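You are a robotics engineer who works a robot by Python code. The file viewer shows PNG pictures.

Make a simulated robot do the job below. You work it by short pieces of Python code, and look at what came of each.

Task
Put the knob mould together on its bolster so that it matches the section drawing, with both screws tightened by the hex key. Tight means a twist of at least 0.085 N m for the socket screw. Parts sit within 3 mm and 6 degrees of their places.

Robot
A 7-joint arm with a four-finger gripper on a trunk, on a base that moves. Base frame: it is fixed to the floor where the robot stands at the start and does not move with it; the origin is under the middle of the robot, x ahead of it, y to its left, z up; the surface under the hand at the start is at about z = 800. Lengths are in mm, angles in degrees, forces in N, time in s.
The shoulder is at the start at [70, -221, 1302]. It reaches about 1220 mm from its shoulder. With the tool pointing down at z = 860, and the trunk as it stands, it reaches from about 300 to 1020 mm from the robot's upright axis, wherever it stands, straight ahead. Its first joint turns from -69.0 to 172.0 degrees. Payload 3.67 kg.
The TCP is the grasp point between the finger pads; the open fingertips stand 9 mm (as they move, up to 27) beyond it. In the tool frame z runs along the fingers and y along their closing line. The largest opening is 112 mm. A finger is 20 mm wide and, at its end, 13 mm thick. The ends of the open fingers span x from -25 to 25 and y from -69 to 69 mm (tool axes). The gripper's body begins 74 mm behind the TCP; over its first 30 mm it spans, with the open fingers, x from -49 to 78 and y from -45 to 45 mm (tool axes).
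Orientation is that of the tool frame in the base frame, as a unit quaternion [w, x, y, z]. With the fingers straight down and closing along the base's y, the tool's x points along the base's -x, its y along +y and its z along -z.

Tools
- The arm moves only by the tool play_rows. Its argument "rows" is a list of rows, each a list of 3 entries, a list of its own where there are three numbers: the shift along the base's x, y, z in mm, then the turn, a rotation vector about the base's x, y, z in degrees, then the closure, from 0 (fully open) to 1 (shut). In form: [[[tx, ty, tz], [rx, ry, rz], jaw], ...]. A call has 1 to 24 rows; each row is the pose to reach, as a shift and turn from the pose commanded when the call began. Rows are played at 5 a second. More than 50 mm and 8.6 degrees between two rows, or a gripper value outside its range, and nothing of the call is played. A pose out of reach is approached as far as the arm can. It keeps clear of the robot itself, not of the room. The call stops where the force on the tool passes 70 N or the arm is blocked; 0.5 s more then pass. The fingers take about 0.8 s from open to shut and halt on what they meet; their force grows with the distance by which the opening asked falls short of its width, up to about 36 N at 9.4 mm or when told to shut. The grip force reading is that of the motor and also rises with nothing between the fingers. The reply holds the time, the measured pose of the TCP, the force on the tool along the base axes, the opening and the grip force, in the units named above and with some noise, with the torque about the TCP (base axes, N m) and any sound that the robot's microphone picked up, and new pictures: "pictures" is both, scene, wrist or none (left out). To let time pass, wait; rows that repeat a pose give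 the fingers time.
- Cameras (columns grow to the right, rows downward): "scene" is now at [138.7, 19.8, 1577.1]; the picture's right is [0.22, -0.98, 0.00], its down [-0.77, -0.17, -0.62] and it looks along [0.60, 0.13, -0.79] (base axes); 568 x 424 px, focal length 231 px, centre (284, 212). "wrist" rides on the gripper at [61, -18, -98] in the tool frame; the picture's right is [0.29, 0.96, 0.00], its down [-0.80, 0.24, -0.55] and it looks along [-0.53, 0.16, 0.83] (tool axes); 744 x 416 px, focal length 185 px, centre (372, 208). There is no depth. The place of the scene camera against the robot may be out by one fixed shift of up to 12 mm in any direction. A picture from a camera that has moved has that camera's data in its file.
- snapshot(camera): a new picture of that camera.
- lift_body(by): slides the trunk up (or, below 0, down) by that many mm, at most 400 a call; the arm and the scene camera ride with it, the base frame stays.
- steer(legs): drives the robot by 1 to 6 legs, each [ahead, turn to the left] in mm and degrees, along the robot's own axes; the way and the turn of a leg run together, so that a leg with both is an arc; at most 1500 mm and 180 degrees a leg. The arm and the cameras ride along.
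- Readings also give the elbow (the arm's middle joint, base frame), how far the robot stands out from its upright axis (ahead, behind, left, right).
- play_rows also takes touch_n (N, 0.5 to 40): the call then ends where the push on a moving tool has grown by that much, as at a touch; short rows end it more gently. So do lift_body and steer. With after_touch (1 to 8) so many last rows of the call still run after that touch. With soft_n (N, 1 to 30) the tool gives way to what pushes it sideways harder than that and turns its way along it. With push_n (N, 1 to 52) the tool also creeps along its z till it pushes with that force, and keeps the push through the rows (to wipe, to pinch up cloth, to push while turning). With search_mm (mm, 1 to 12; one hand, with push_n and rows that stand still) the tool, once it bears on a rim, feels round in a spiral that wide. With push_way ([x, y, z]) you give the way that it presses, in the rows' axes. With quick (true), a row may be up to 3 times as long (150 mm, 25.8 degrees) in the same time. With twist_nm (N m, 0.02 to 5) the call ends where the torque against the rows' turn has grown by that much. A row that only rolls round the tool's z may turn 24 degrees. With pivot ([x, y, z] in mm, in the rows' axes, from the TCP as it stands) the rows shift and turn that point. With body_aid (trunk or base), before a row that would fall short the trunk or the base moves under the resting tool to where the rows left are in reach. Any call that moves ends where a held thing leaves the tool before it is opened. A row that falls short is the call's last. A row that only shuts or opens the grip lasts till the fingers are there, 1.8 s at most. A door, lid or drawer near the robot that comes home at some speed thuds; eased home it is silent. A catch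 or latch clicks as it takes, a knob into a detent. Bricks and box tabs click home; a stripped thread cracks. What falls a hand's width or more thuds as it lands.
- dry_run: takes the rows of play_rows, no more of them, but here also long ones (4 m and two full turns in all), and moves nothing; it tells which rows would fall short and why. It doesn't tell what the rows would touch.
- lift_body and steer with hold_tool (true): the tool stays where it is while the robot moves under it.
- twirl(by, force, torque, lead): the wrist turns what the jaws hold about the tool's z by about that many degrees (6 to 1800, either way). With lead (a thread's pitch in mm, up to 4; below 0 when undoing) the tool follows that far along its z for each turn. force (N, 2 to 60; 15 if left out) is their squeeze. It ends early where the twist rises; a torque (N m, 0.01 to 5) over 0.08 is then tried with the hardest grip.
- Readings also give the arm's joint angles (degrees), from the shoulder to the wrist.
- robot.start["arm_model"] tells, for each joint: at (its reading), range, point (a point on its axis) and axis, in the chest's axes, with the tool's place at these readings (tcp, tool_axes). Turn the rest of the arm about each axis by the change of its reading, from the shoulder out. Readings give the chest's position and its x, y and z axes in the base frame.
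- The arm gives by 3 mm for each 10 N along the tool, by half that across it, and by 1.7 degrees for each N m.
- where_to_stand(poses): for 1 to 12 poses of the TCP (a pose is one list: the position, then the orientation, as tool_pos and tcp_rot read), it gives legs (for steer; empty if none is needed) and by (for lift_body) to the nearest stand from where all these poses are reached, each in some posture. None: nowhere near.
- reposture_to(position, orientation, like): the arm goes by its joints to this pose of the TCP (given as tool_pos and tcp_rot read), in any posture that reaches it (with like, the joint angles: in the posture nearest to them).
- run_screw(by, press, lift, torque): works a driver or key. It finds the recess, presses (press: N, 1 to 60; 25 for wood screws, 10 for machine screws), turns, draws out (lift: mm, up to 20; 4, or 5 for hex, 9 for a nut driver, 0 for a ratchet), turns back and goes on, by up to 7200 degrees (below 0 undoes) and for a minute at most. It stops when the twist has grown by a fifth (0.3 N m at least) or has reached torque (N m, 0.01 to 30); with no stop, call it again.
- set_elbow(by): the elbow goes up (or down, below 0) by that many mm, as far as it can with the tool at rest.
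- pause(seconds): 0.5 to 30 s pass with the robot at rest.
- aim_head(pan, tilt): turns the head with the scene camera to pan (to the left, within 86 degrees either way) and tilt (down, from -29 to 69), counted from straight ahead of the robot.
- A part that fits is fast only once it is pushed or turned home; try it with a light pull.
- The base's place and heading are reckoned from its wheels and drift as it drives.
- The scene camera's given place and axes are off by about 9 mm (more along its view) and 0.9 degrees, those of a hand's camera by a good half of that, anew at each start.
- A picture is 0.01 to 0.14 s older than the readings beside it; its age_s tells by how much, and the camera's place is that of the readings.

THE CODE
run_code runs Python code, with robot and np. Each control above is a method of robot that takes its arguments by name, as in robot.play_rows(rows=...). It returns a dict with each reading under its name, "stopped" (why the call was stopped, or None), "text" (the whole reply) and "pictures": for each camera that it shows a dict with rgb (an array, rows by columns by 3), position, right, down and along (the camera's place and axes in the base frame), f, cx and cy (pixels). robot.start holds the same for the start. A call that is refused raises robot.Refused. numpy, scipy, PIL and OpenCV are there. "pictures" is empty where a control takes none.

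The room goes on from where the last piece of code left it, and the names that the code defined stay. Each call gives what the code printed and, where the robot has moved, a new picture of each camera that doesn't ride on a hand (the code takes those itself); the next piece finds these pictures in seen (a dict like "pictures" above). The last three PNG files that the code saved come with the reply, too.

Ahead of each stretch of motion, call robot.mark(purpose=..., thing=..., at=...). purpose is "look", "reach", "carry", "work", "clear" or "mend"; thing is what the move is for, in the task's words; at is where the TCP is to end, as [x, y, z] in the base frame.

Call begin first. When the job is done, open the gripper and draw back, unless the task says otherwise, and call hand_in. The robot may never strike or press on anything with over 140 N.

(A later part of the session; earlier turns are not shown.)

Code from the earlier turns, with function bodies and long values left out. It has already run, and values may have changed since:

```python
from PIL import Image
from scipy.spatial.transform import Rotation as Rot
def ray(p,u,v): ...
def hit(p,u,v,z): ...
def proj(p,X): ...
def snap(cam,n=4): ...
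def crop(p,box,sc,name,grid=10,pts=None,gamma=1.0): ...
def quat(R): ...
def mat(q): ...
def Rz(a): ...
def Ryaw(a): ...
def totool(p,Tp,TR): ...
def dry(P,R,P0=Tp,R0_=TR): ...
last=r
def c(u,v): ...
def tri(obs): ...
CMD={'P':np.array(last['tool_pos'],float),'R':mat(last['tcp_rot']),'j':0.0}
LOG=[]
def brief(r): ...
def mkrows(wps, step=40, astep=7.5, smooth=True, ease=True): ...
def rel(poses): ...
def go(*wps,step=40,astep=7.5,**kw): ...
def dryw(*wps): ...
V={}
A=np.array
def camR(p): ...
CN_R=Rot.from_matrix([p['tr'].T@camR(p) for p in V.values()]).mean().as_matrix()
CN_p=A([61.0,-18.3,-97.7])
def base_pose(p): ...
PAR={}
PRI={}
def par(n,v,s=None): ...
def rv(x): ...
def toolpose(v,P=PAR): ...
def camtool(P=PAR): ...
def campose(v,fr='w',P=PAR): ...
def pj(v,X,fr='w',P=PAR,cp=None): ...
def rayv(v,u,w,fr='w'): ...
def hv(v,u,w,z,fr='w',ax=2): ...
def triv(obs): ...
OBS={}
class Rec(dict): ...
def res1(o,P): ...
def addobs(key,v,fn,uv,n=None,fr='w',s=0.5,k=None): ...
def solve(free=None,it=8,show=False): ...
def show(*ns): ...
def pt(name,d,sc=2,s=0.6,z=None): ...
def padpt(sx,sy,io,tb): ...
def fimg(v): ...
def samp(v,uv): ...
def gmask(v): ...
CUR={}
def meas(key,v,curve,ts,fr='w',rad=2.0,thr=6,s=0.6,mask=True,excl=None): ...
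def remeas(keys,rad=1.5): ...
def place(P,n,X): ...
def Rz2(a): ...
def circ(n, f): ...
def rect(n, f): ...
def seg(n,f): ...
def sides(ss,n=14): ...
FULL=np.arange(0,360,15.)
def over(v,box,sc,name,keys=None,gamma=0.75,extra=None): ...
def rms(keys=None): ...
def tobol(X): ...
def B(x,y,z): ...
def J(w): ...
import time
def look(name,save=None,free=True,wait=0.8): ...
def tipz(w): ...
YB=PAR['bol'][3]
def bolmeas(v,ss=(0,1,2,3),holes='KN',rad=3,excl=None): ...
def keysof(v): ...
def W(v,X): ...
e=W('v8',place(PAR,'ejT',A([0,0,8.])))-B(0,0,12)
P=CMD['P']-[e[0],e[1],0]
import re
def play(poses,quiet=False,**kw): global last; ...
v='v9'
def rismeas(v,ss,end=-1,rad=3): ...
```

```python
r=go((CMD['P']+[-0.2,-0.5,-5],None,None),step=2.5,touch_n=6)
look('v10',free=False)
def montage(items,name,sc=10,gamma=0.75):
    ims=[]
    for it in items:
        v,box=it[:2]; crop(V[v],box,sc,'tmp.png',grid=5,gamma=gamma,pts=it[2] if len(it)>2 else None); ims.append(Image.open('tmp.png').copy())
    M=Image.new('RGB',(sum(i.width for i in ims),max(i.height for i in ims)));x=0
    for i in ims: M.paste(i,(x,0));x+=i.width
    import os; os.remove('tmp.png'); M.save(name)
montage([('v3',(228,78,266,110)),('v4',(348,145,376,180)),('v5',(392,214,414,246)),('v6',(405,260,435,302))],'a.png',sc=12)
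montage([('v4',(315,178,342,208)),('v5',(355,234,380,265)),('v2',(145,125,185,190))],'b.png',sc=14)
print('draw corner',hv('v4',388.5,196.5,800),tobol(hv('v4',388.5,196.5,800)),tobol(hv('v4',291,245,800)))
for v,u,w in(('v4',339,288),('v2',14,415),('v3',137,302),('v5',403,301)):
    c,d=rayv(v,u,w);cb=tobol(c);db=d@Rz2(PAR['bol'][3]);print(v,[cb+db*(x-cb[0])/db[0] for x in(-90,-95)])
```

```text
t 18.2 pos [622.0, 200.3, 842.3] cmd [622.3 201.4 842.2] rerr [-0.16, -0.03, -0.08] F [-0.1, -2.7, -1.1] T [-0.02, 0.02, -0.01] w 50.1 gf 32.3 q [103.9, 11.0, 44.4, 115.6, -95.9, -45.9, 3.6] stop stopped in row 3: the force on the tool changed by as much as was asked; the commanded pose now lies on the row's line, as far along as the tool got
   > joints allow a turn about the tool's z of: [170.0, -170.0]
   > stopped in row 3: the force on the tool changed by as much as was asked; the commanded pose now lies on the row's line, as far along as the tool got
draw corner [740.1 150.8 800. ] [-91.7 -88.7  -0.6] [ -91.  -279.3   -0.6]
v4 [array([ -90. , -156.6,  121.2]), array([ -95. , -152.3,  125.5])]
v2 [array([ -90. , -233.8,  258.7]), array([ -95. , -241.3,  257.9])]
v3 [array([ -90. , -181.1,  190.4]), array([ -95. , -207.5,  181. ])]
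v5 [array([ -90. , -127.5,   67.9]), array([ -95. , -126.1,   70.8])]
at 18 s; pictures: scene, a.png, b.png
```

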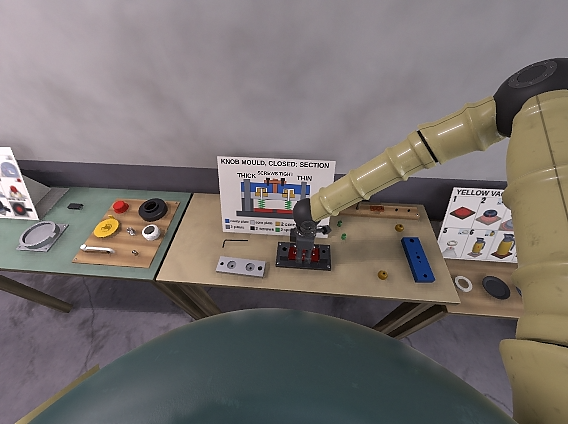

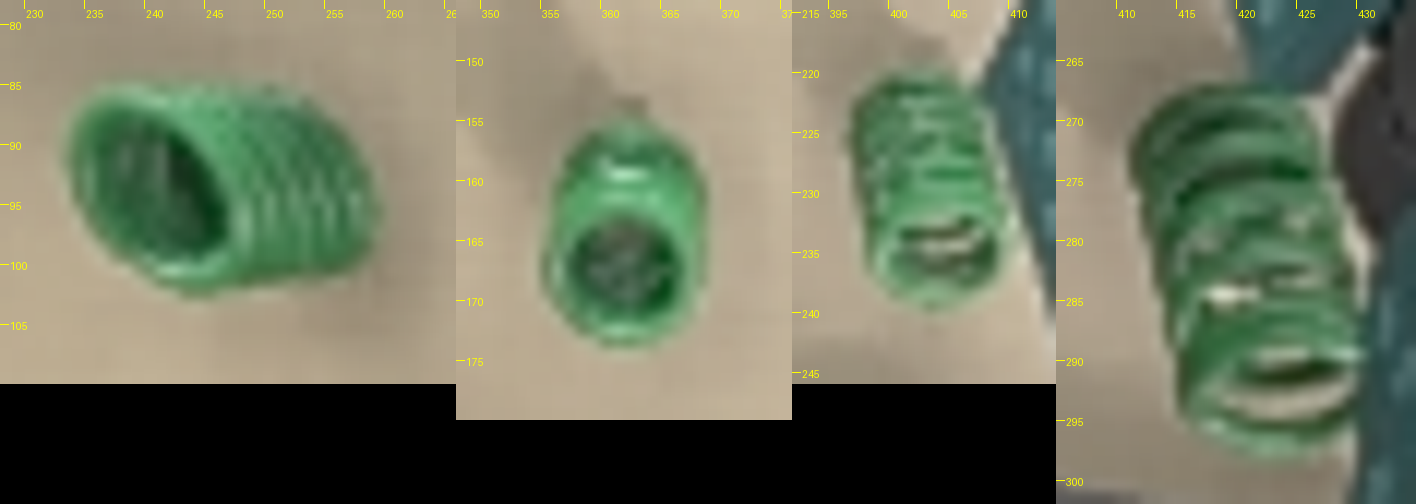

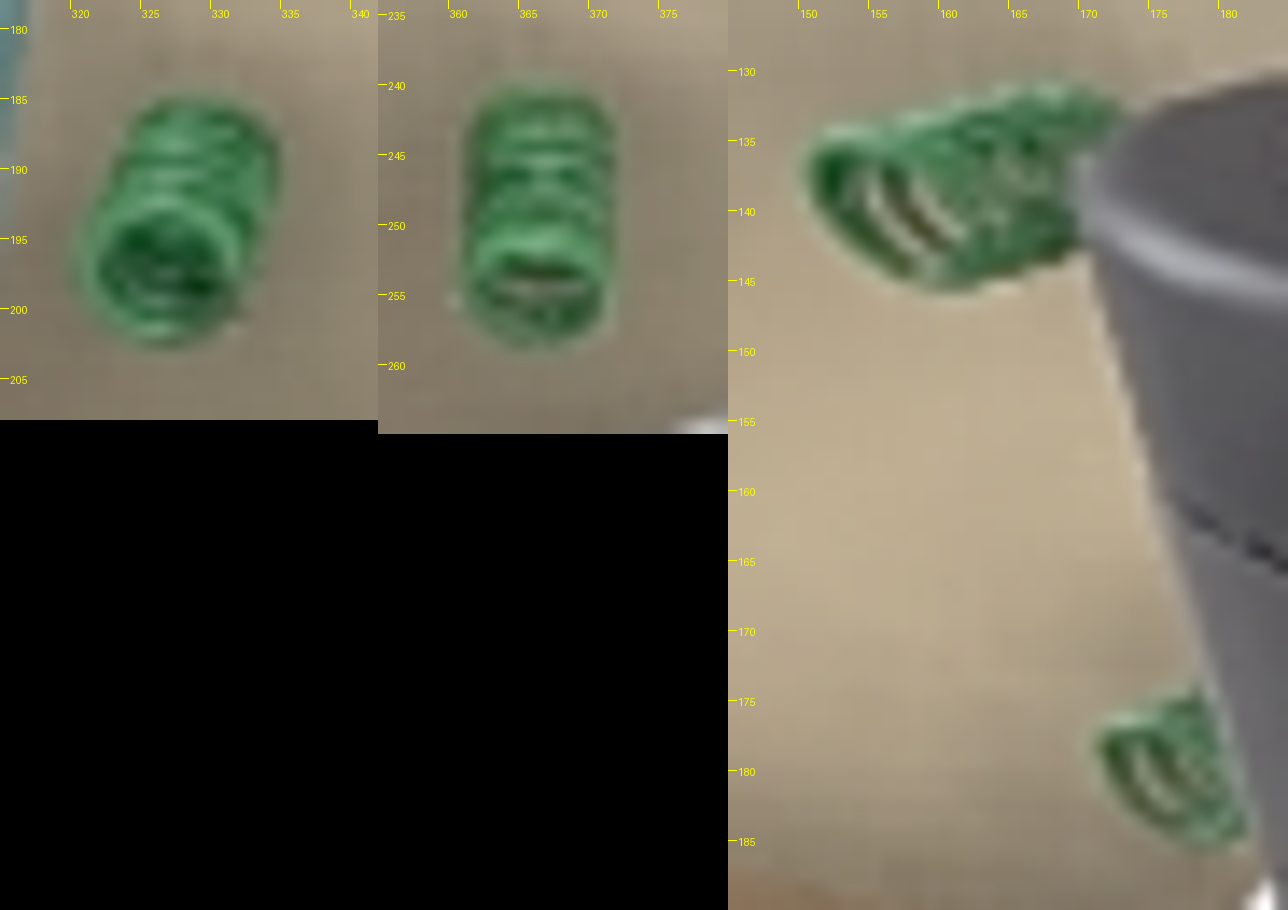

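```python
PRI['ejD'][1][2]=3; PRI['bolD'][1][2]=3; PRI['bolD'][1][3]=5
v='v6';V[v]['free']=False
meas(('ejR',v),v,rect('ej',lambda P:(0,0,P['ejD'][2],P['ejD'][0],P['ejD'][1])),sides([0,1,2,3]),rad=3,thr=20)
meas(('ejH',v),v,circ('ej',lambda P:(0,0,P['ejD'][2],P['ejD'][3])),FULL)
for v in('v4','v6'):
    meas(('bolRb',v),v,rect('bol',lambda P:(0,0,0,P['bolD'][0],P['bolD'][1])),sides([2],25),rad=3,thr=15)
par('pin',[34,52],[.5,3])
addobs(('ejTp','v8'),'v8',lambda P:place(P,'ejT',A([P['pin'][0],0,-P['pin'][1]])),[412.8,169.3],fr='t')
addobs(('ejp','v6'),'v6',lambda P:place(P,'ej',A([-P['pin'][0],0,P['ejD'][2]+P['pin'][1]])),[413.3,170.7])
addobs(('ejp','v5'),'v5',lambda P:place(P,'ej',A([-P['pin'][0],0,P['ejD'][2]+P['pin'][1]])),[388.5,132.0])
addobs(('ejp2','v9'),'v9',lambda P:place(P,'ejT',A([-P['pin'][0],0,-P['pin'][1]])),[359.5,286.8],fr='t')
pt('spA',dict(v3=(241.2,93.6),v4=(362.0,167.2),v5=(403.9,235.0),v6=(423.2,292.7),v2=(157.6,140)),sc=1)
pt('spB',dict(v4=(326.3,197.3),v5=(366.2,254.9),v2=(176.8,180.7)),sc=1)
solve();remeas([k for k in CUR if k[1] in('v4','v6')],1.5);solve()
show('cam','bol','bolD','ej','ejD','ejT','pin','spA','spB','pPeg')
for x in(54,0,-54): print(np.round(tobol(W('v9',place(PAR,'ejT',A([x,0,PAR['ejD'][2]])))),2).tolist())
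print(tobol(PAR['spA']),tobol(PAR['spB']))
z=PAR['spA'][2]
print('spring OD',np.linalg.norm(hv('v4',355.1,167.2,z)-hv('v4',368.9,167.2,z)),'ID',np.linalg.norm(hv('v4',357.3,167.2,z)-hv('v4',366.8,167.2,z)))
print('pillars',triv([('v2',88.5,229),('v3',82,166),('v4',200,205)]),triv([('v2',137.5,238),('v3',156,202)]))
```

```text
cam [-8.77, -1.07, 5.6, -0.07, 0.16, -0.13] +- [0.35, 0.22, 0.87, 0.07, 0.09, 0.07]
bol [622.65, 200.32, 798.95, 113.1] +- [0.24, 0.32, 1.01, 0.09]
bolD [99.41, 49.97, 13.66, 49.62, 70.07, 7.98, 6.18] +- [0.22, 0.15, 0.83, 0.74, 0.16, 0.12, 0.04]
ej [804.89, -10.82, 799.09, 68.38] +- [0.27, 0.34, 0.93, 0.13]
ejD [53.93, 24.8, 9.36, 5.29] +- [0.13, 0.08, 0.3, 0.05]
ejT [0.89, 0.02, 17.84, 0.02, 0.03, 0.41] +- [0.28, 0.18, 0.9, 0.16, 0.2, 0.17]
pin [33.86, 52.59] +- [0.18, 0.33]
spA [769.71, 94.29, 821.54] +- [0.4, 0.47, 0.99]
spB [822.23, 129.38, 821.56] +- [0.64, 0.65, 1.17]
pPeg [623.36, 199.94, 819.93] +- [0.61, 0.59, 1.85]
[-54.19, -0.45, 16.55]
[-0.19, -0.63, 16.05]
[53.81, -0.82, 15.54]
[-155.2  -93.7   22.6] [-143.5 -155.8   22.6]
spring OD 16.49187162741351 ID 11.353133340008492
pillars [919.5  87.4 885.9] [892.5 143.3 887.6]
at 18 s; pictures: none, as the robot has not moved
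```

```python
YB=PAR['bol'][3];RB=Ryaw(YB)
def tcp_for(X,R,off,z): 
    p=A([X[0],X[1],0.])-R@A(off,float); p[2]=z; return p
robot.mark(purpose='clear',thing='ejector plate',at=[630,195,910])
go((None,None,J(62)),quiet=True);look('v11',free=False)
G=tcp_for(PAR['spA'],RB,[15,0,0],832)
robot.mark(purpose='reach',thing='spring',at=G.tolist())
go((CMD['P']+[0,0,35],None,None),([635,188,912],RB,J(56)),(G+[-25,20,70],None,J(34)),(G+[0,0,32],None,None));look('v12','a.png')
montage([('v10',(360,120,430,200)),('v11',(360,120,430,200)),('v12',(340,130,420,200),[pj('v12',PAR['spA'])])],'b.png',sc=7)
```

```text
t 21.0 pos [762.9, 108.1, 864.6] cmd [763.8 108.1 864. ] rerr [0.13, 0.19, -0.09] F [-1.4, 0.9, -0.3] T [0.0, 0.01, -0.03] w 33.9 gf 0.0 q [106.5, 24.6, 41.8, 108.8, -86.8, -46.6, -21.3] stop None
   > joints allow a turn about the tool's z of: [290.0, -150.0]
at 21 s; pictures: scene, a.png, b.png
```

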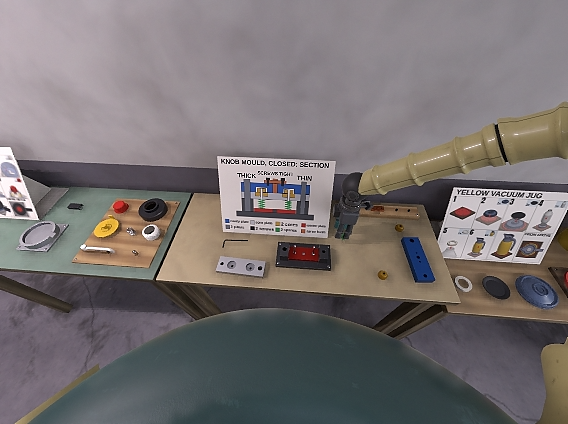

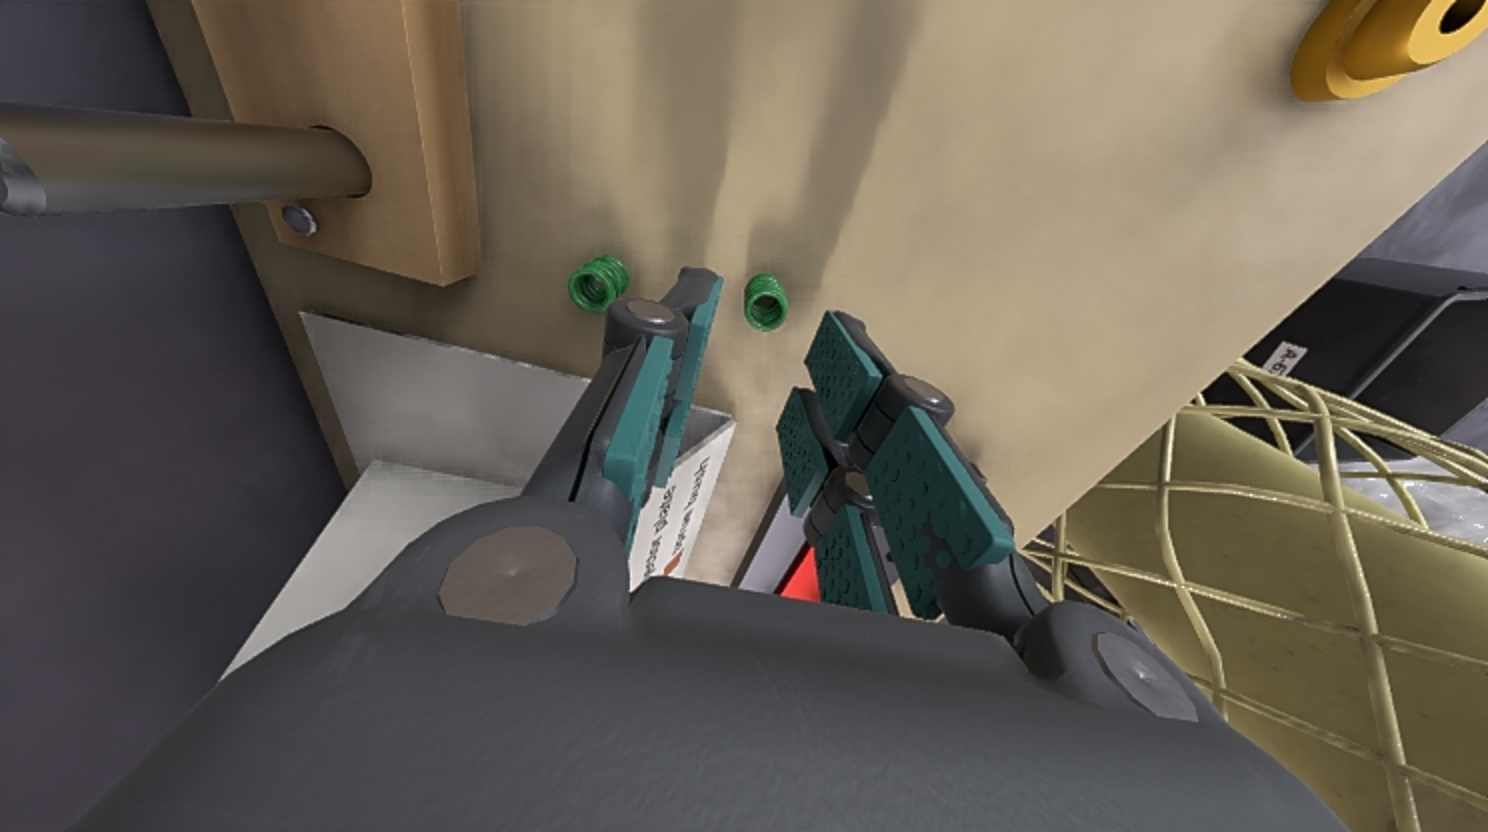

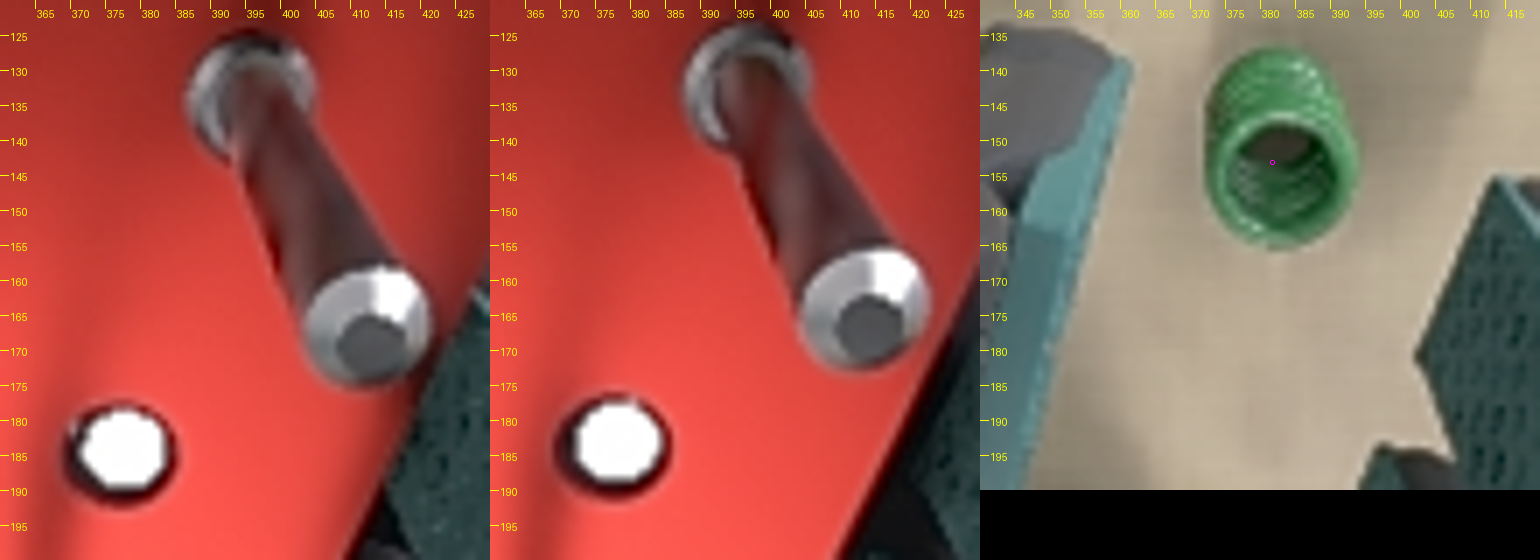

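```python
def est(v):
    p=V[v];Rc=camR(p)@CN_R.T
    f=lambda R:np.round(Rot.from_matrix(R@p['cmd']['R'].T).as_rotvec(degrees=True),2).tolist()
    t,R=toolpose(v)
    print(v,'tp',p['tp']-p['cmd']['P'],f(p['tr']),'cam',p['position']-Rc@CN_p-p['cmd']['P'],f(Rc),'fit',t-p['cmd']['P'],f(R))
for n in PAR:
    if n[0]=='@' and n!='@v9': PRI[n]=(np.zeros(6),A([.6,.6,.6,.15,.15,.15]))
def toolpose(v,P=PAR):
    t,R=base_pose(V[v])
    if '@'+v not in PAR: par('@'+v,[0]*6,[.6,.6,.6,.15,.15,.15])
    d=P['@'+v] if '@'+v in P else np.zeros(6)
    return t+d[:3],rv(d[3:])@R
pt('spA',dict(v12=(382.8,155.7)),sc=1,s=0.4);pt('spB',dict(v12=(296.3,145.2)),sc=1,s=0.5)
pt('pDr',dict(v4=(777,393),v12=(737,418)),s=1);pt('pDr2',dict(v4=(582,490),v12=(299,312)),s=1)
solve();show('cam','fk','spA','spB','bol','bolD')
for v in V: est(v)
print({k:np.round(o['r'],1).tolist() for k,o in OBS.items() if o['n'] is None and abs(o['r']).max()>0.6})
montage([('v12',(275,120,325,165),[pj('v12',PAR['spB'])]),('v12',(360,130,420,190),[pj('v12',PAR['spA'])])],'b.png',sc=12)
print('tip',hv('v12',402.2,180.7,V['v12']['w']/2,'t',1))
```

```text
cam [-8.72, -1.04, 5.44, -0.05, 0.18, -0.13] +- [0.37, 0.25, 0.89, 0.09, 0.11, 0.09]
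fk [184.73, -0.0] +- [0.4, 0.0]
spA [769.18, 94.45, 822.0] +- [0.4, 0.46, 1.01]
spB [821.5, 128.91, 821.78] +- [0.49, 0.6, 1.18]
bol [622.5, 200.22, 799.27, 113.08] +- [0.32, 0.39, 1.08, 0.1]
bolD [99.44, 49.97, 13.47, 49.45, 70.06, 7.98, 6.18] +- [0.26, 0.17, 0.94, 0.85, 0.2, 0.12, 0.04]
v1 tp [0. 0. 0.] [0.0, 0.0, 0.0] cam [-0.4  0.1 -0.5] [0.03, -0.03, -0.07] fit [-0.  -0.1 -0.1] [-0.04, -0.06, 0.05]
v2 tp [-0.3 -0.1 -0.6] [0.25, -0.06, -0.04] cam [-0.1  0.2 -0.2] [0.26, -0.03, -0.06] fit [-0.3  0.  -0.3] [0.27, -0.11, -0.03]
v3 tp [-1.7 -0.5  0.9] [-0.05, 0.1, 0.05] cam [-0.9 -1.3 -0.6] [-0.07, 0.07, -0.06] fit [-1.  -0.6  0.1] [-0.11, 0.08, -0.07]
v4 tp [-0.3 -0.2  0.4] [0.13, 0.22, 0.01] cam [0.2 0.2 1.2] [0.17, 0.21, 0.1] fit [-0.3  0.1  0.5] [0.16, 0.22, 0.05]
v5 tp [ 0.7 -1.  -1.4] [0.23, -0.12, -0.11] cam [ 0.1 -1.   0.5] [0.16, -0.13, 0.01] fit [-0.3 -0.5 -0. ] [0.14, 0.02, 0.03]
v6 tp [-0.2 -0.4 -0.1] [0.19, 0.13, 0.19] cam [ 0.5 -0.5  0. ] [0.21, 0.05, 0.15] fit [ 0.1 -0.5 -0.1] [0.27, 0.06, 0.21]
v7 tp [-1.2  0.5 -1.2] [0.19, 0.13, 0.19] cam [0.2 0.2 0.7] [0.19, 0.15, 0.12] fit [-0.3  0.2 -0.2] [0.13, 0.09, 0.1]
v8 tp [-0.7  0.2  1.7] [0.0, 0.0, -0.08] cam [ 0.8 -1.1  0.2] [-0.0, -0.16, -0.09] fit [-0.1 -0.4  0.5] [-0.07, -0.1, -0.1]
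v9 tp [0. 0. 0.] [-0.16, -0.03, -0.08] cam [ 0.   1.4 -0.1] [-0.15, -0.07, -0.19] fit [ 0.7  1.  -0.1] [-0.09, -0.13, -0.17]
v10 tp [-0.3 -1.1  0.1] [-0.16, -0.03, -0.08] cam [-0.3  0.3 -0.1] [-0.15, -0.07, -0.18] fit [-0.3 -0.4  0. ] [-0.15, -0.05, -0.13]
v11 tp [-1.6  0.3 -0.5] [-0.16, -0.03, -0.08] cam [-0.4  0.5  0.6] [-0.14, -0.02, -0.09] fit [-1.   0.4  0. ] [-0.15, -0.03, -0.08]
v12 tp [-0.9  0.   0.6] [0.13, 0.19, -0.09] cam [ 0.6 -0.7  0.5] [0.21, 0.11, -0.08] fit [ 0.8 -0.6  0.3] [0.11, 0.05, -0.03]
{('pEA', 'v4'): [0.3, -0.8], ('pEB', 'v1'): [0.3, 0.7], ('pEc1', 'v2'): [-0.7, 0.2], ('pSpR', 'v2'): [0.4, 1.2], ('pad', (1, 1, 1, 1)): [0.7, -0.7], ('pad', (1, 1, 0, 1)): [-0.8, 0.9], ('pad', (-1, 1, 1, 1)): [-1.6, 0.7], ('pad', (1, -1, 0, 0)): [-0.7, -0.8], ('pad', (1, -1, 1, 1)): [1.4, 1.3], ('pad', (-1, -1, 1, 0)): [-0.5, -0.6], ('spA', 'v3'): [0.4, 0.8]}
tip [ 5.8 16.9 25.2]
at 21 s; pictures: b.png
```

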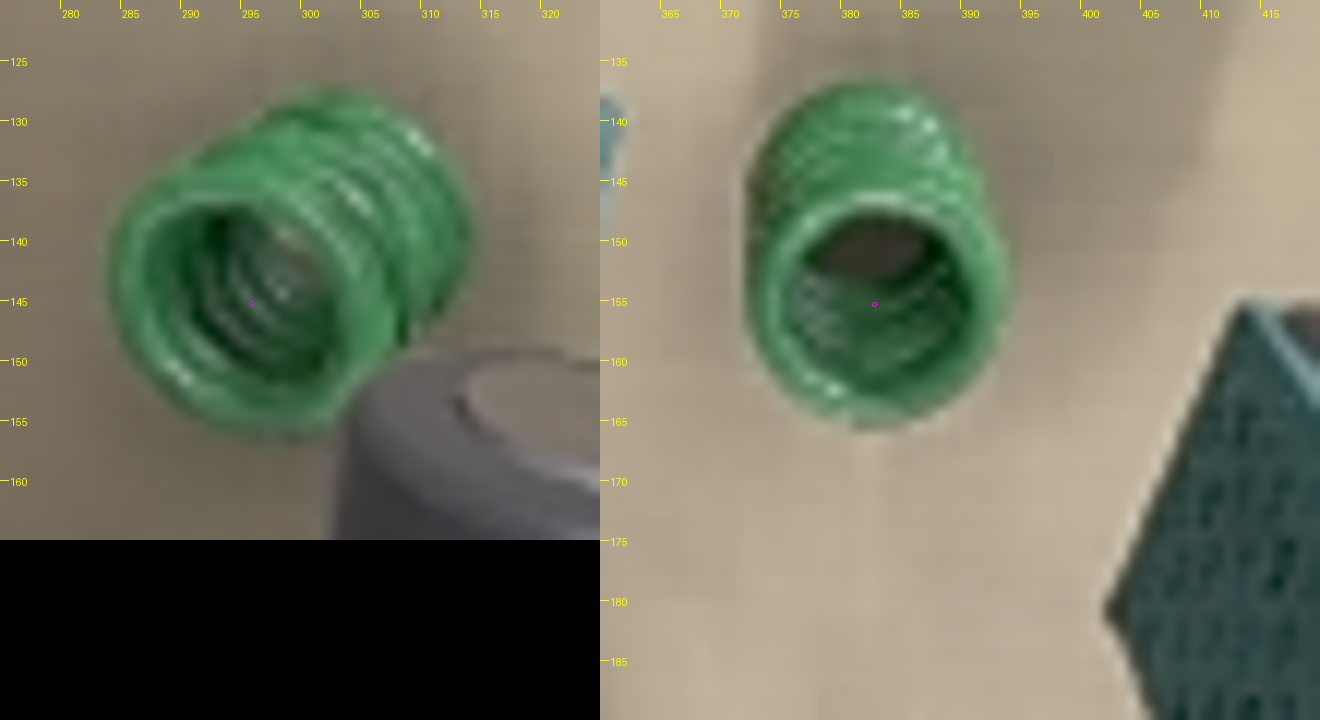

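```python
def base_pose(p):
    if 'bp' not in p:
        Rc=camR(p)@CN_R.T; fr=p.get('free',True)
        R=Rot.from_matrix([p['tr'],Rc,p['cmd']['R']]).mean([1,1,2 if fr else 0.5]).as_matrix()
        p['bp']=(np.average([p['tp'],p['position']-Rc@CN_p,p['cmd']['P']],0,[1,1,2.5 if fr else 0.5]),R)
    return p['bp']
G=tcp_for(PAR['spA']-[0.6,-0.4,0],RB,[15,0,0],831)
go((G,None,None),step=20); go((None,None,J(10)))
look('v13','a.png',free=False)
```

```text
t 21.8 pos [762.1, 109.2, 830.4] cmd [762.7 108.6 831. ] rerr [0.13, 0.19, -0.09] F [0.0, -0.1, -0.7] T [0.02, 0.03, 0.01] w 33.9 gf 0.1 q [103.7, 23.3, 40.9, 107.1, -89.1, -44.9, -19.9] stop None
   > joints allow a turn about the tool's z of: [190.0, -150.0]
t 22.3 pos [762.2, 109.1, 830.2] cmd [762.7 108.6 831. ] rerr [0.13, 0.19, -0.09] F [0.6, -0.1, 0.4] T [0.01, -0.02, 0.01] w 16.7 gf 20.8 q [103.7, 23.3, 40.9, 107.1, -89.1, -44.8, -20.0] stop None
   > mean force: [-0.18, -0.16, 0.0]
   > joints allow a turn about the tool's z of: [190.0, -150.0]
at 22 s; pictures: scene, a.png
```

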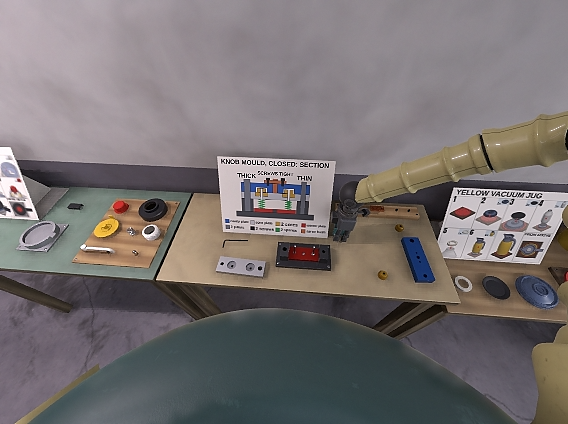

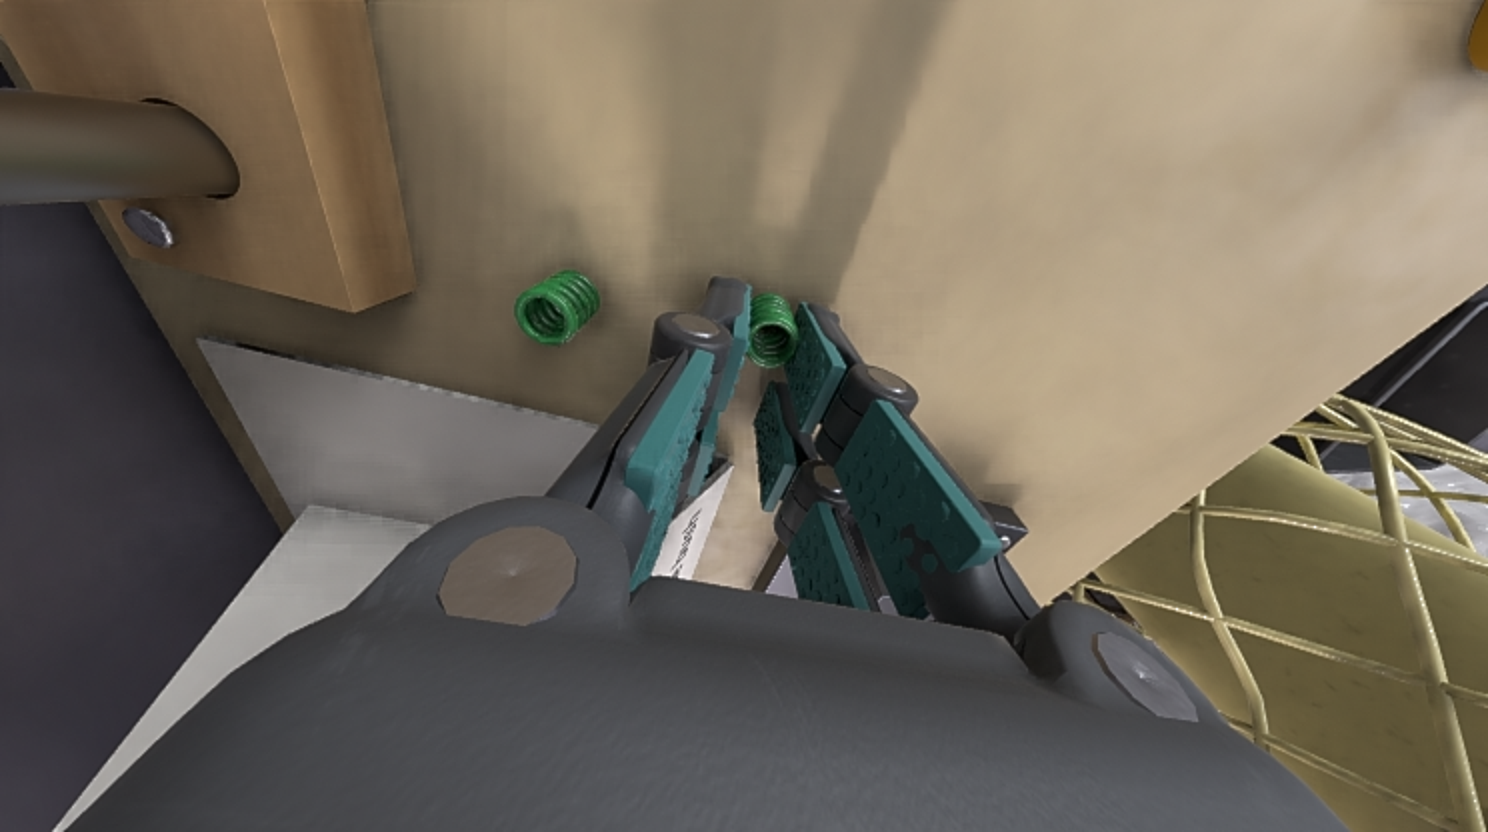

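```python
sT=hv('v13',386.6,171.8,830.6-822,'t');print('spring in tool',sT)
v='v11';bolmeas(v,(),'N',rad=4);rismeas(v,(0,1,2),rad=4);solve(['@v11']);remeas(keysof(v),2);solve(['@v11'])
pinR=hv('v11',414.2,166.6,876.4);print('pin',pinR,tobol(pinR))
T=tcp_for(pinR,RB,[sT[0],sT[1],0],856.5)
robot.mark(purpose='carry',thing='spring',at=T.tolist())
go((G+[-3,0,35],None,None),([715,125,915],None,None),(T+[6,-4,68],None,None),(T+[0,0,58],None,None));look('v14','a.png')
montage([('v14',(360,130,420,200),[pj('v14',pinR),pj('v14',sT,'t'),pj('v14',sT+[0,0,22],'t')])],'b.png',sc=12)
```

```text
spring in tool [15.   1.   8.6]
pin [635.7 169.5 876.4] [-33.5  -0.1  77.1]
t 24.1 pos [630.1, 183.6, 914.6] cmd [630.8 183.7 914.5] rerr [0.13, 0.19, -0.09] F [-0.3, 0.1, 0.0] T [0.0, 0.02, -0.02] w 16.7 gf 20.9 q [110.3, 15.3, 46.6, 120.0, -89.8, -48.0, -0.9] stop None
   > joints allow a turn about the tool's z of: [170.0, -170.0]
at 24 s; pictures: scene, a.png, b.png
```

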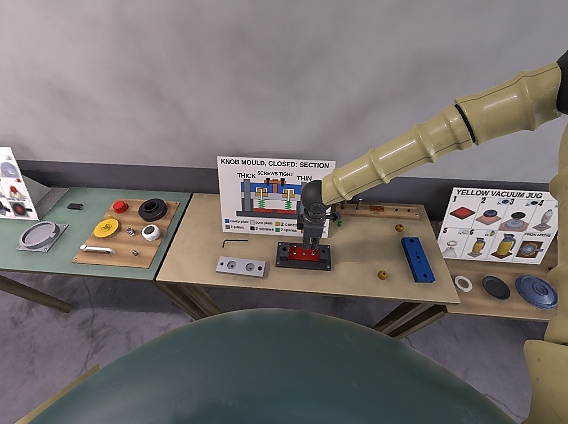

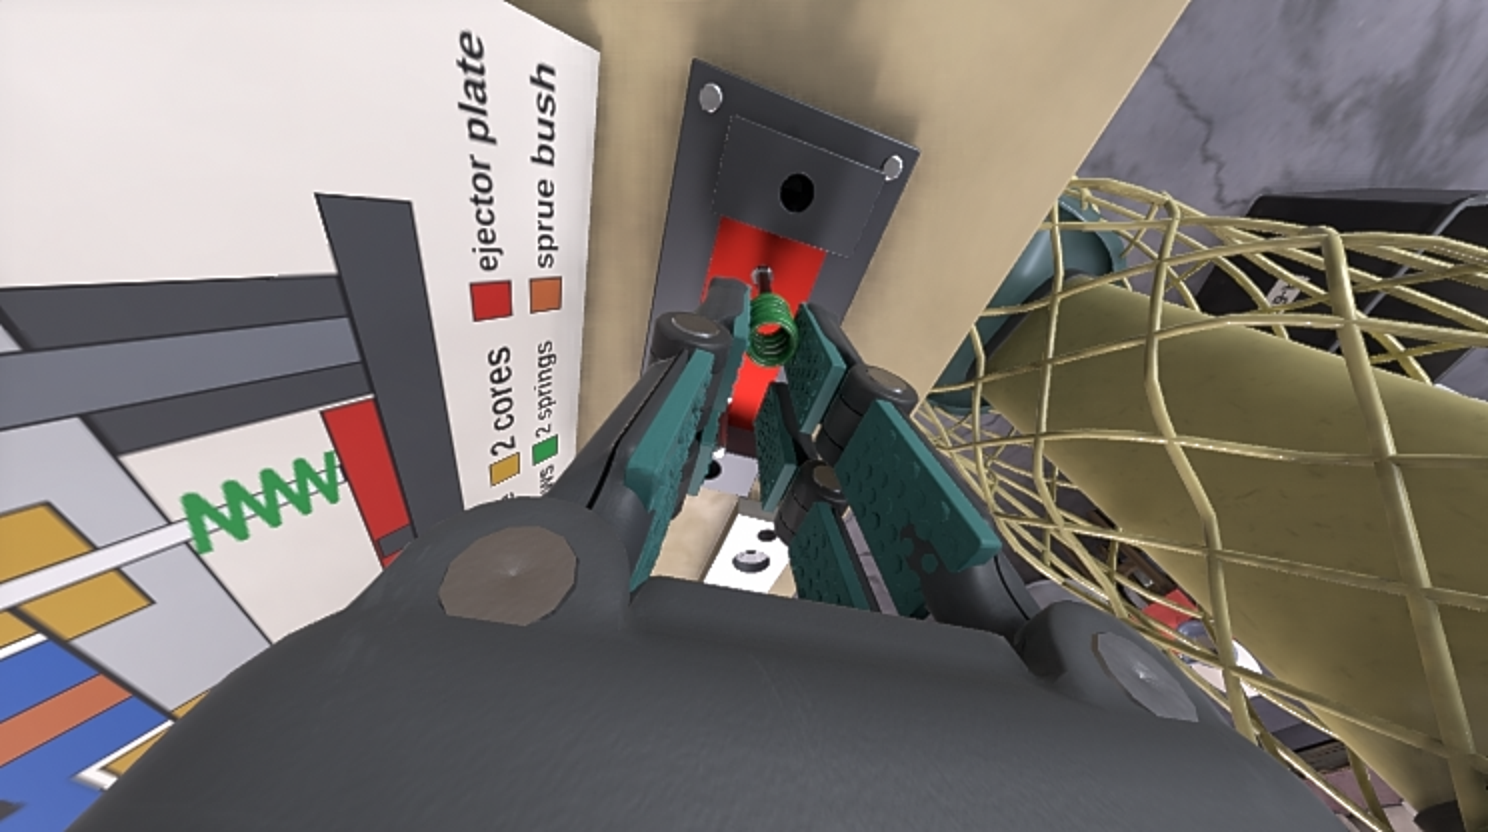

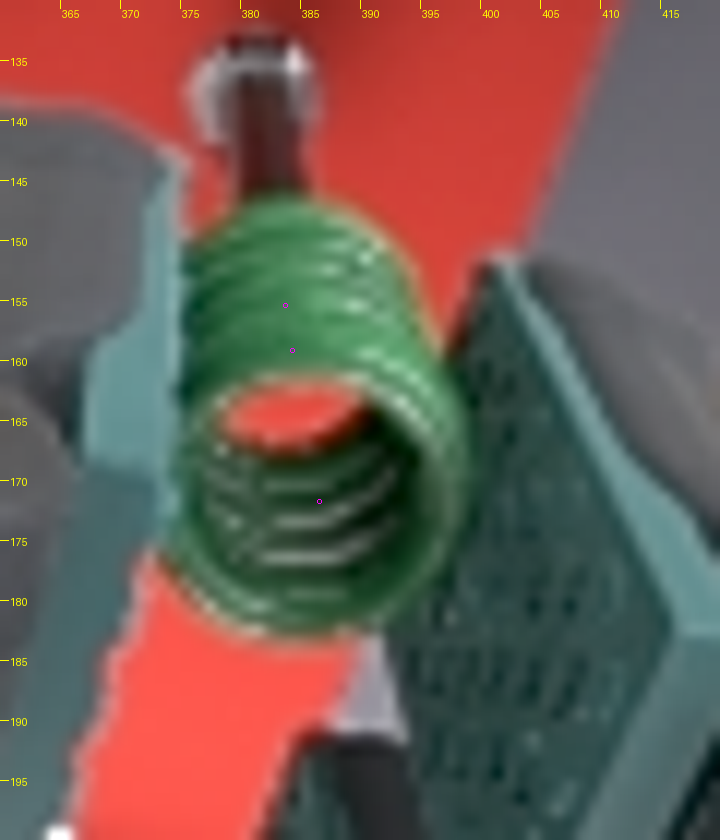

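```python
v='v14';bolmeas(v,(1,2,3),'N');solve(['@v14']);remeas(keysof(v),1.5);solve();est(v)
print(tobol(W(v,sT+[0,0,22])))
r=go((T,None,None),step=5,touch_n=5);look('v15','a.png',free=False)
```

```text
v14 tp [-0.7 -0.1  0.1] [0.13, 0.19, -0.09] cam [ 0.3  0.7 -0.1] [0.12, 0.06, -0.15] fit [0.1 0.1 0. ] [0.02, 0.06, -0.01]
[-33.4  -0.4  84.7]
t 27.2 pos [629.4, 184.7, 857.2] cmd [630.8 183.7 856.5] rerr [0.13, 0.19, -0.09] F [-1.0, 0.7, 0.1] T [0.04, 0.06, 0.0] w 16.7 gf 20.6 q [105.6, 13.4, 44.0, 117.2, -95.1, -45.6, 1.8] stop None
   > joints allow a turn about the tool's z of: [170.0, -170.0]
at 27 s; pictures: scene, a.png
```

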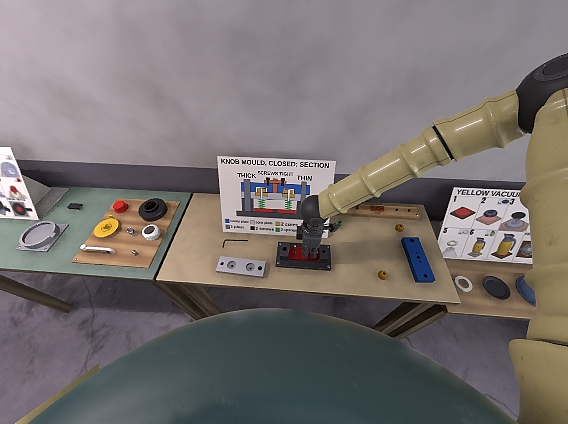

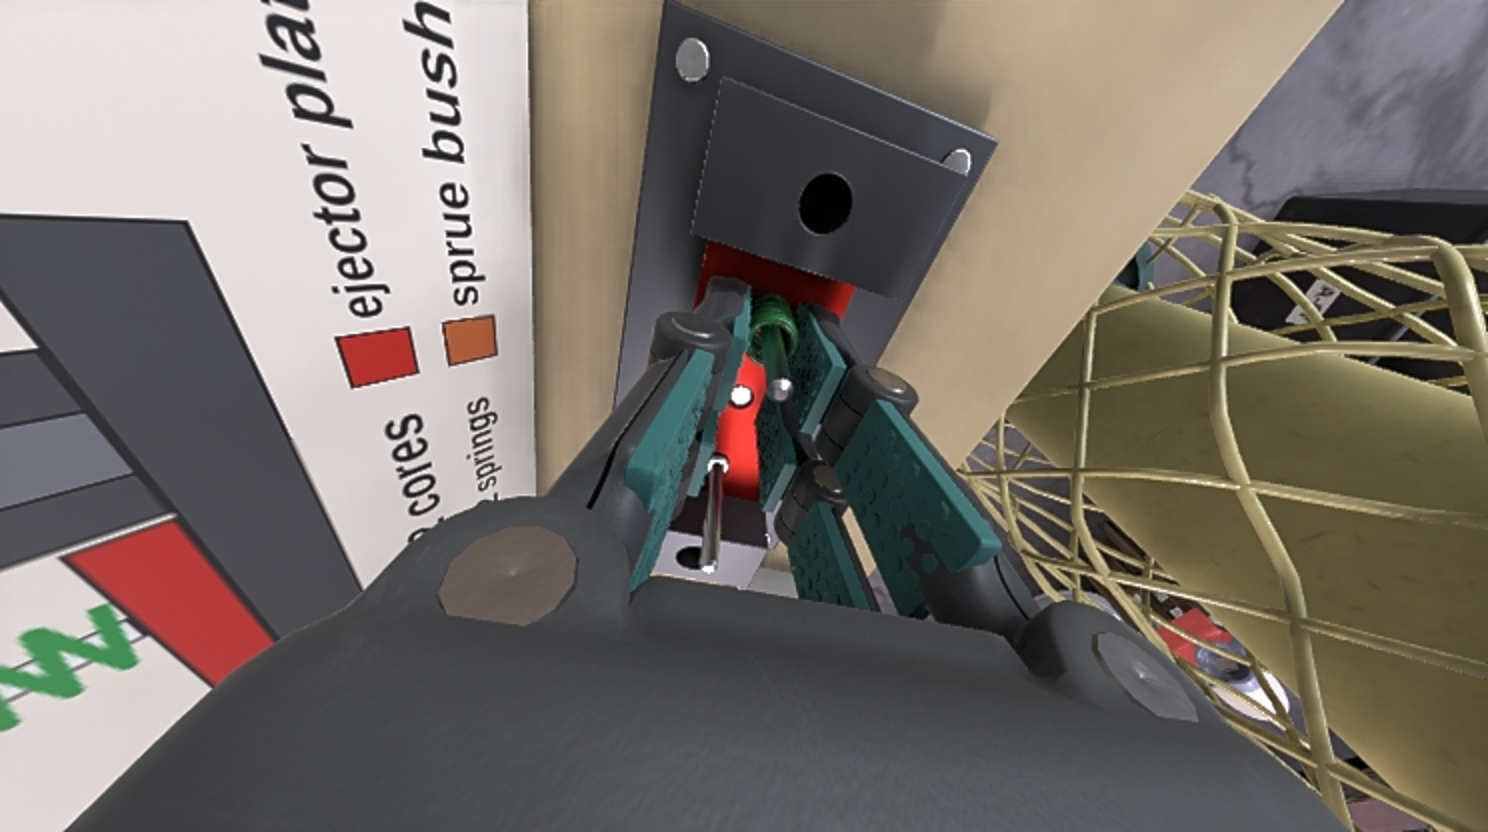

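```python
def Bz(x,y,z):
    p=B(x,y,0);p[2]=z;return p
robot.mark(purpose='clear',thing='spring',at=(CMD['P']+[0,0,54]).tolist())
go((None,None,J(32)),quiet=True);look('v16',free=True)
pt('spB',dict(v13=(272.3,158.3)),sc=1,s=0.6);solve(['spB','@v13']);show('spB')
G=tcp_for(PAR['spB'],RB,[-15,0.5,0],831)
robot.mark(purpose='reach',thing='spring',at=G.tolist())
go((CMD['P']+[0,0,38],None,None),(Bz(-24,-3,914),None,None),(Bz(-125,-70,908),None,None),(Bz(-158,-135,880),None,None),(G+[0,0,28],None,None));look('v17','a.png')
montage([('v16',(350,130,420,210)),('v17',(340,160,400,220),[pj('v17',PAR['spB'])])],'b.png',sc=10)
```

```text
spB [821.37, 128.87, 822.05] +- [0.28, 0.39, 0.66]
t 30.2 pos [827.7, 115.9, 857.8] cmd [827.7 115.3 859. ] rerr [0.09, 0.35, -0.09] F [-0.4, 0.9, -0.5] T [0.01, -0.01, 0.0] w 32.2 gf 0.0 q [104.0, 24.1, 43.5, 99.7, -81.2, -48.3, -31.0] stop None
   > joints allow a turn about the tool's z of: [280.0, -140.0]
at 30 s; pictures: scene, a.png, b.png
```

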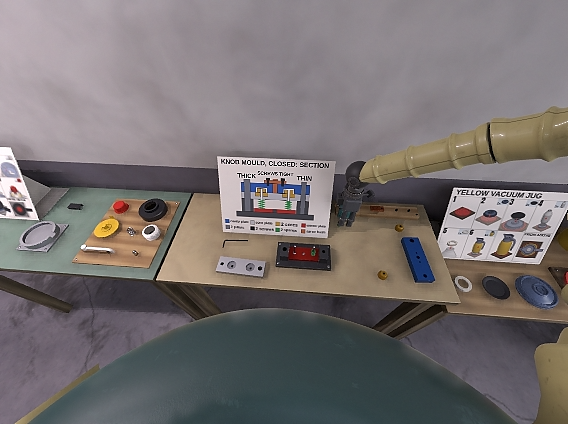

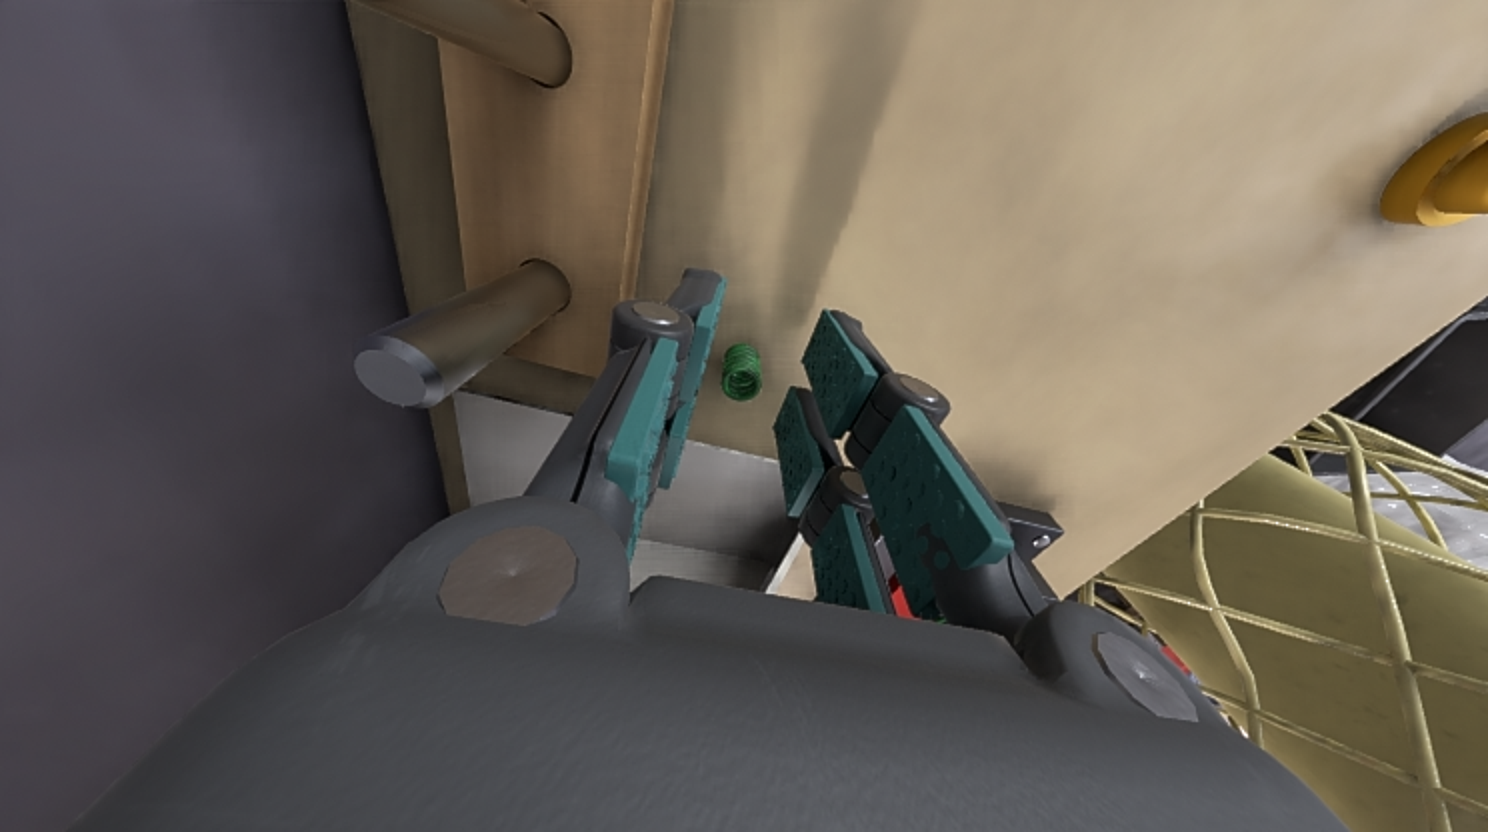

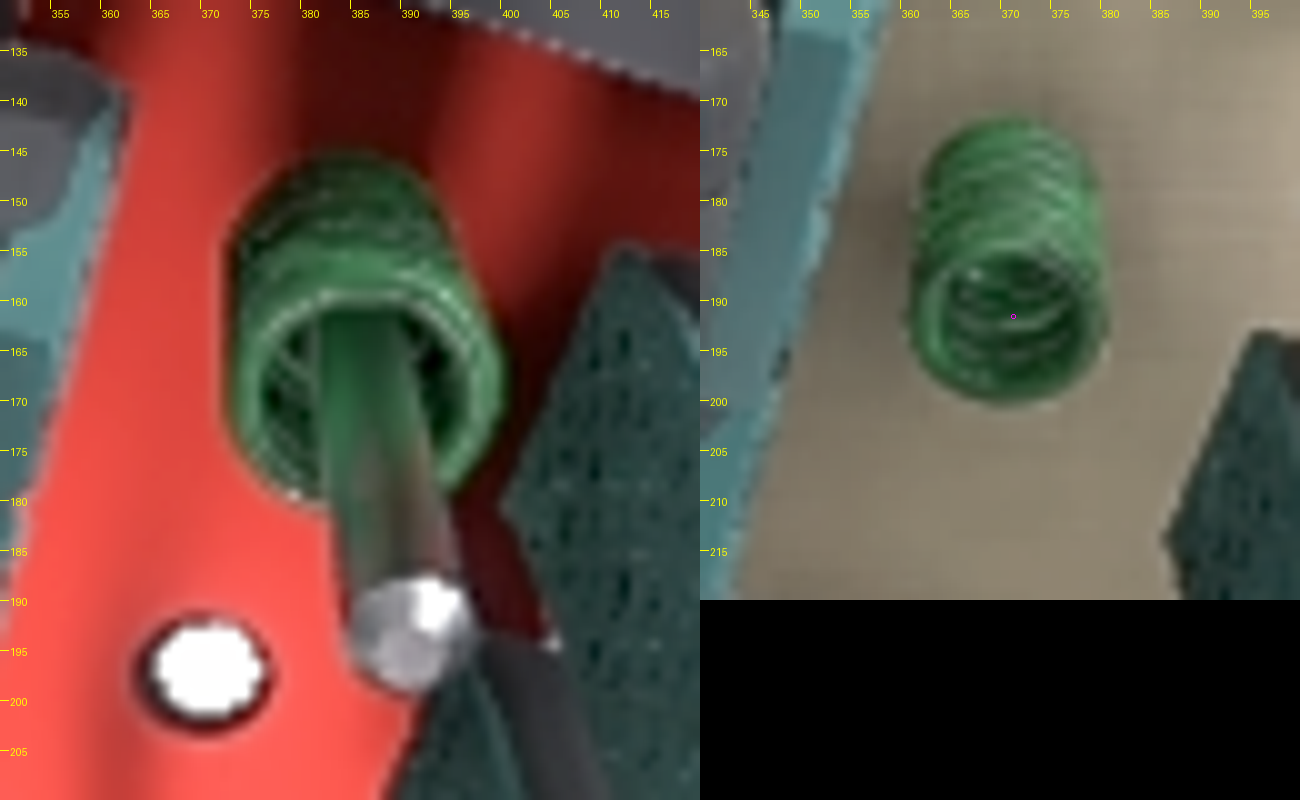

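```python
pt('spB',dict(v17=(370.8,191.8)),sc=1,s=0.4)
go((G,None,None),step=20,quiet=True); go((None,None,J(10)));look('v18',free=True)
v='v16';bolmeas(v,(1,2,3),'N');solve(['@v16']);remeas(keysof(v),1.5);solve();est(v)
montage([('v16',(335,260,385,300),[pj('v16',Bz(34,0,876.4))]),('v18',(340,175,400,235),[pj('v18',[-15,0.5,9],'t')])],'b.png',sc=12)
```

```text
t 31.7 pos [827.6, 116.2, 831.2] cmd [827.7 115.3 831. ] rerr [0.13, 0.19, -0.09] F [-0.2, 0.3, -0.5] T [0.01, -0.04, -0.02] w 16.8 gf 21.7 q [101.9, 23.3, 42.7, 98.5, -82.6, -46.8, -30.3] stop None
   > mean force: [-0.11, 0.02, 0.04]
   > joints allow a turn about the tool's z of: [290.0, -140.0]
v16 tp [-0.3  0.4  0.2] [0.13, 0.19, -0.09] cam [-0.8  0.4  0.4] [0.06, 0.14, -0.08] fit [-0.3  0.6  0.3] [-0.01, 0.05, -0.07]
at 32 s; pictures: scene, b.png
```

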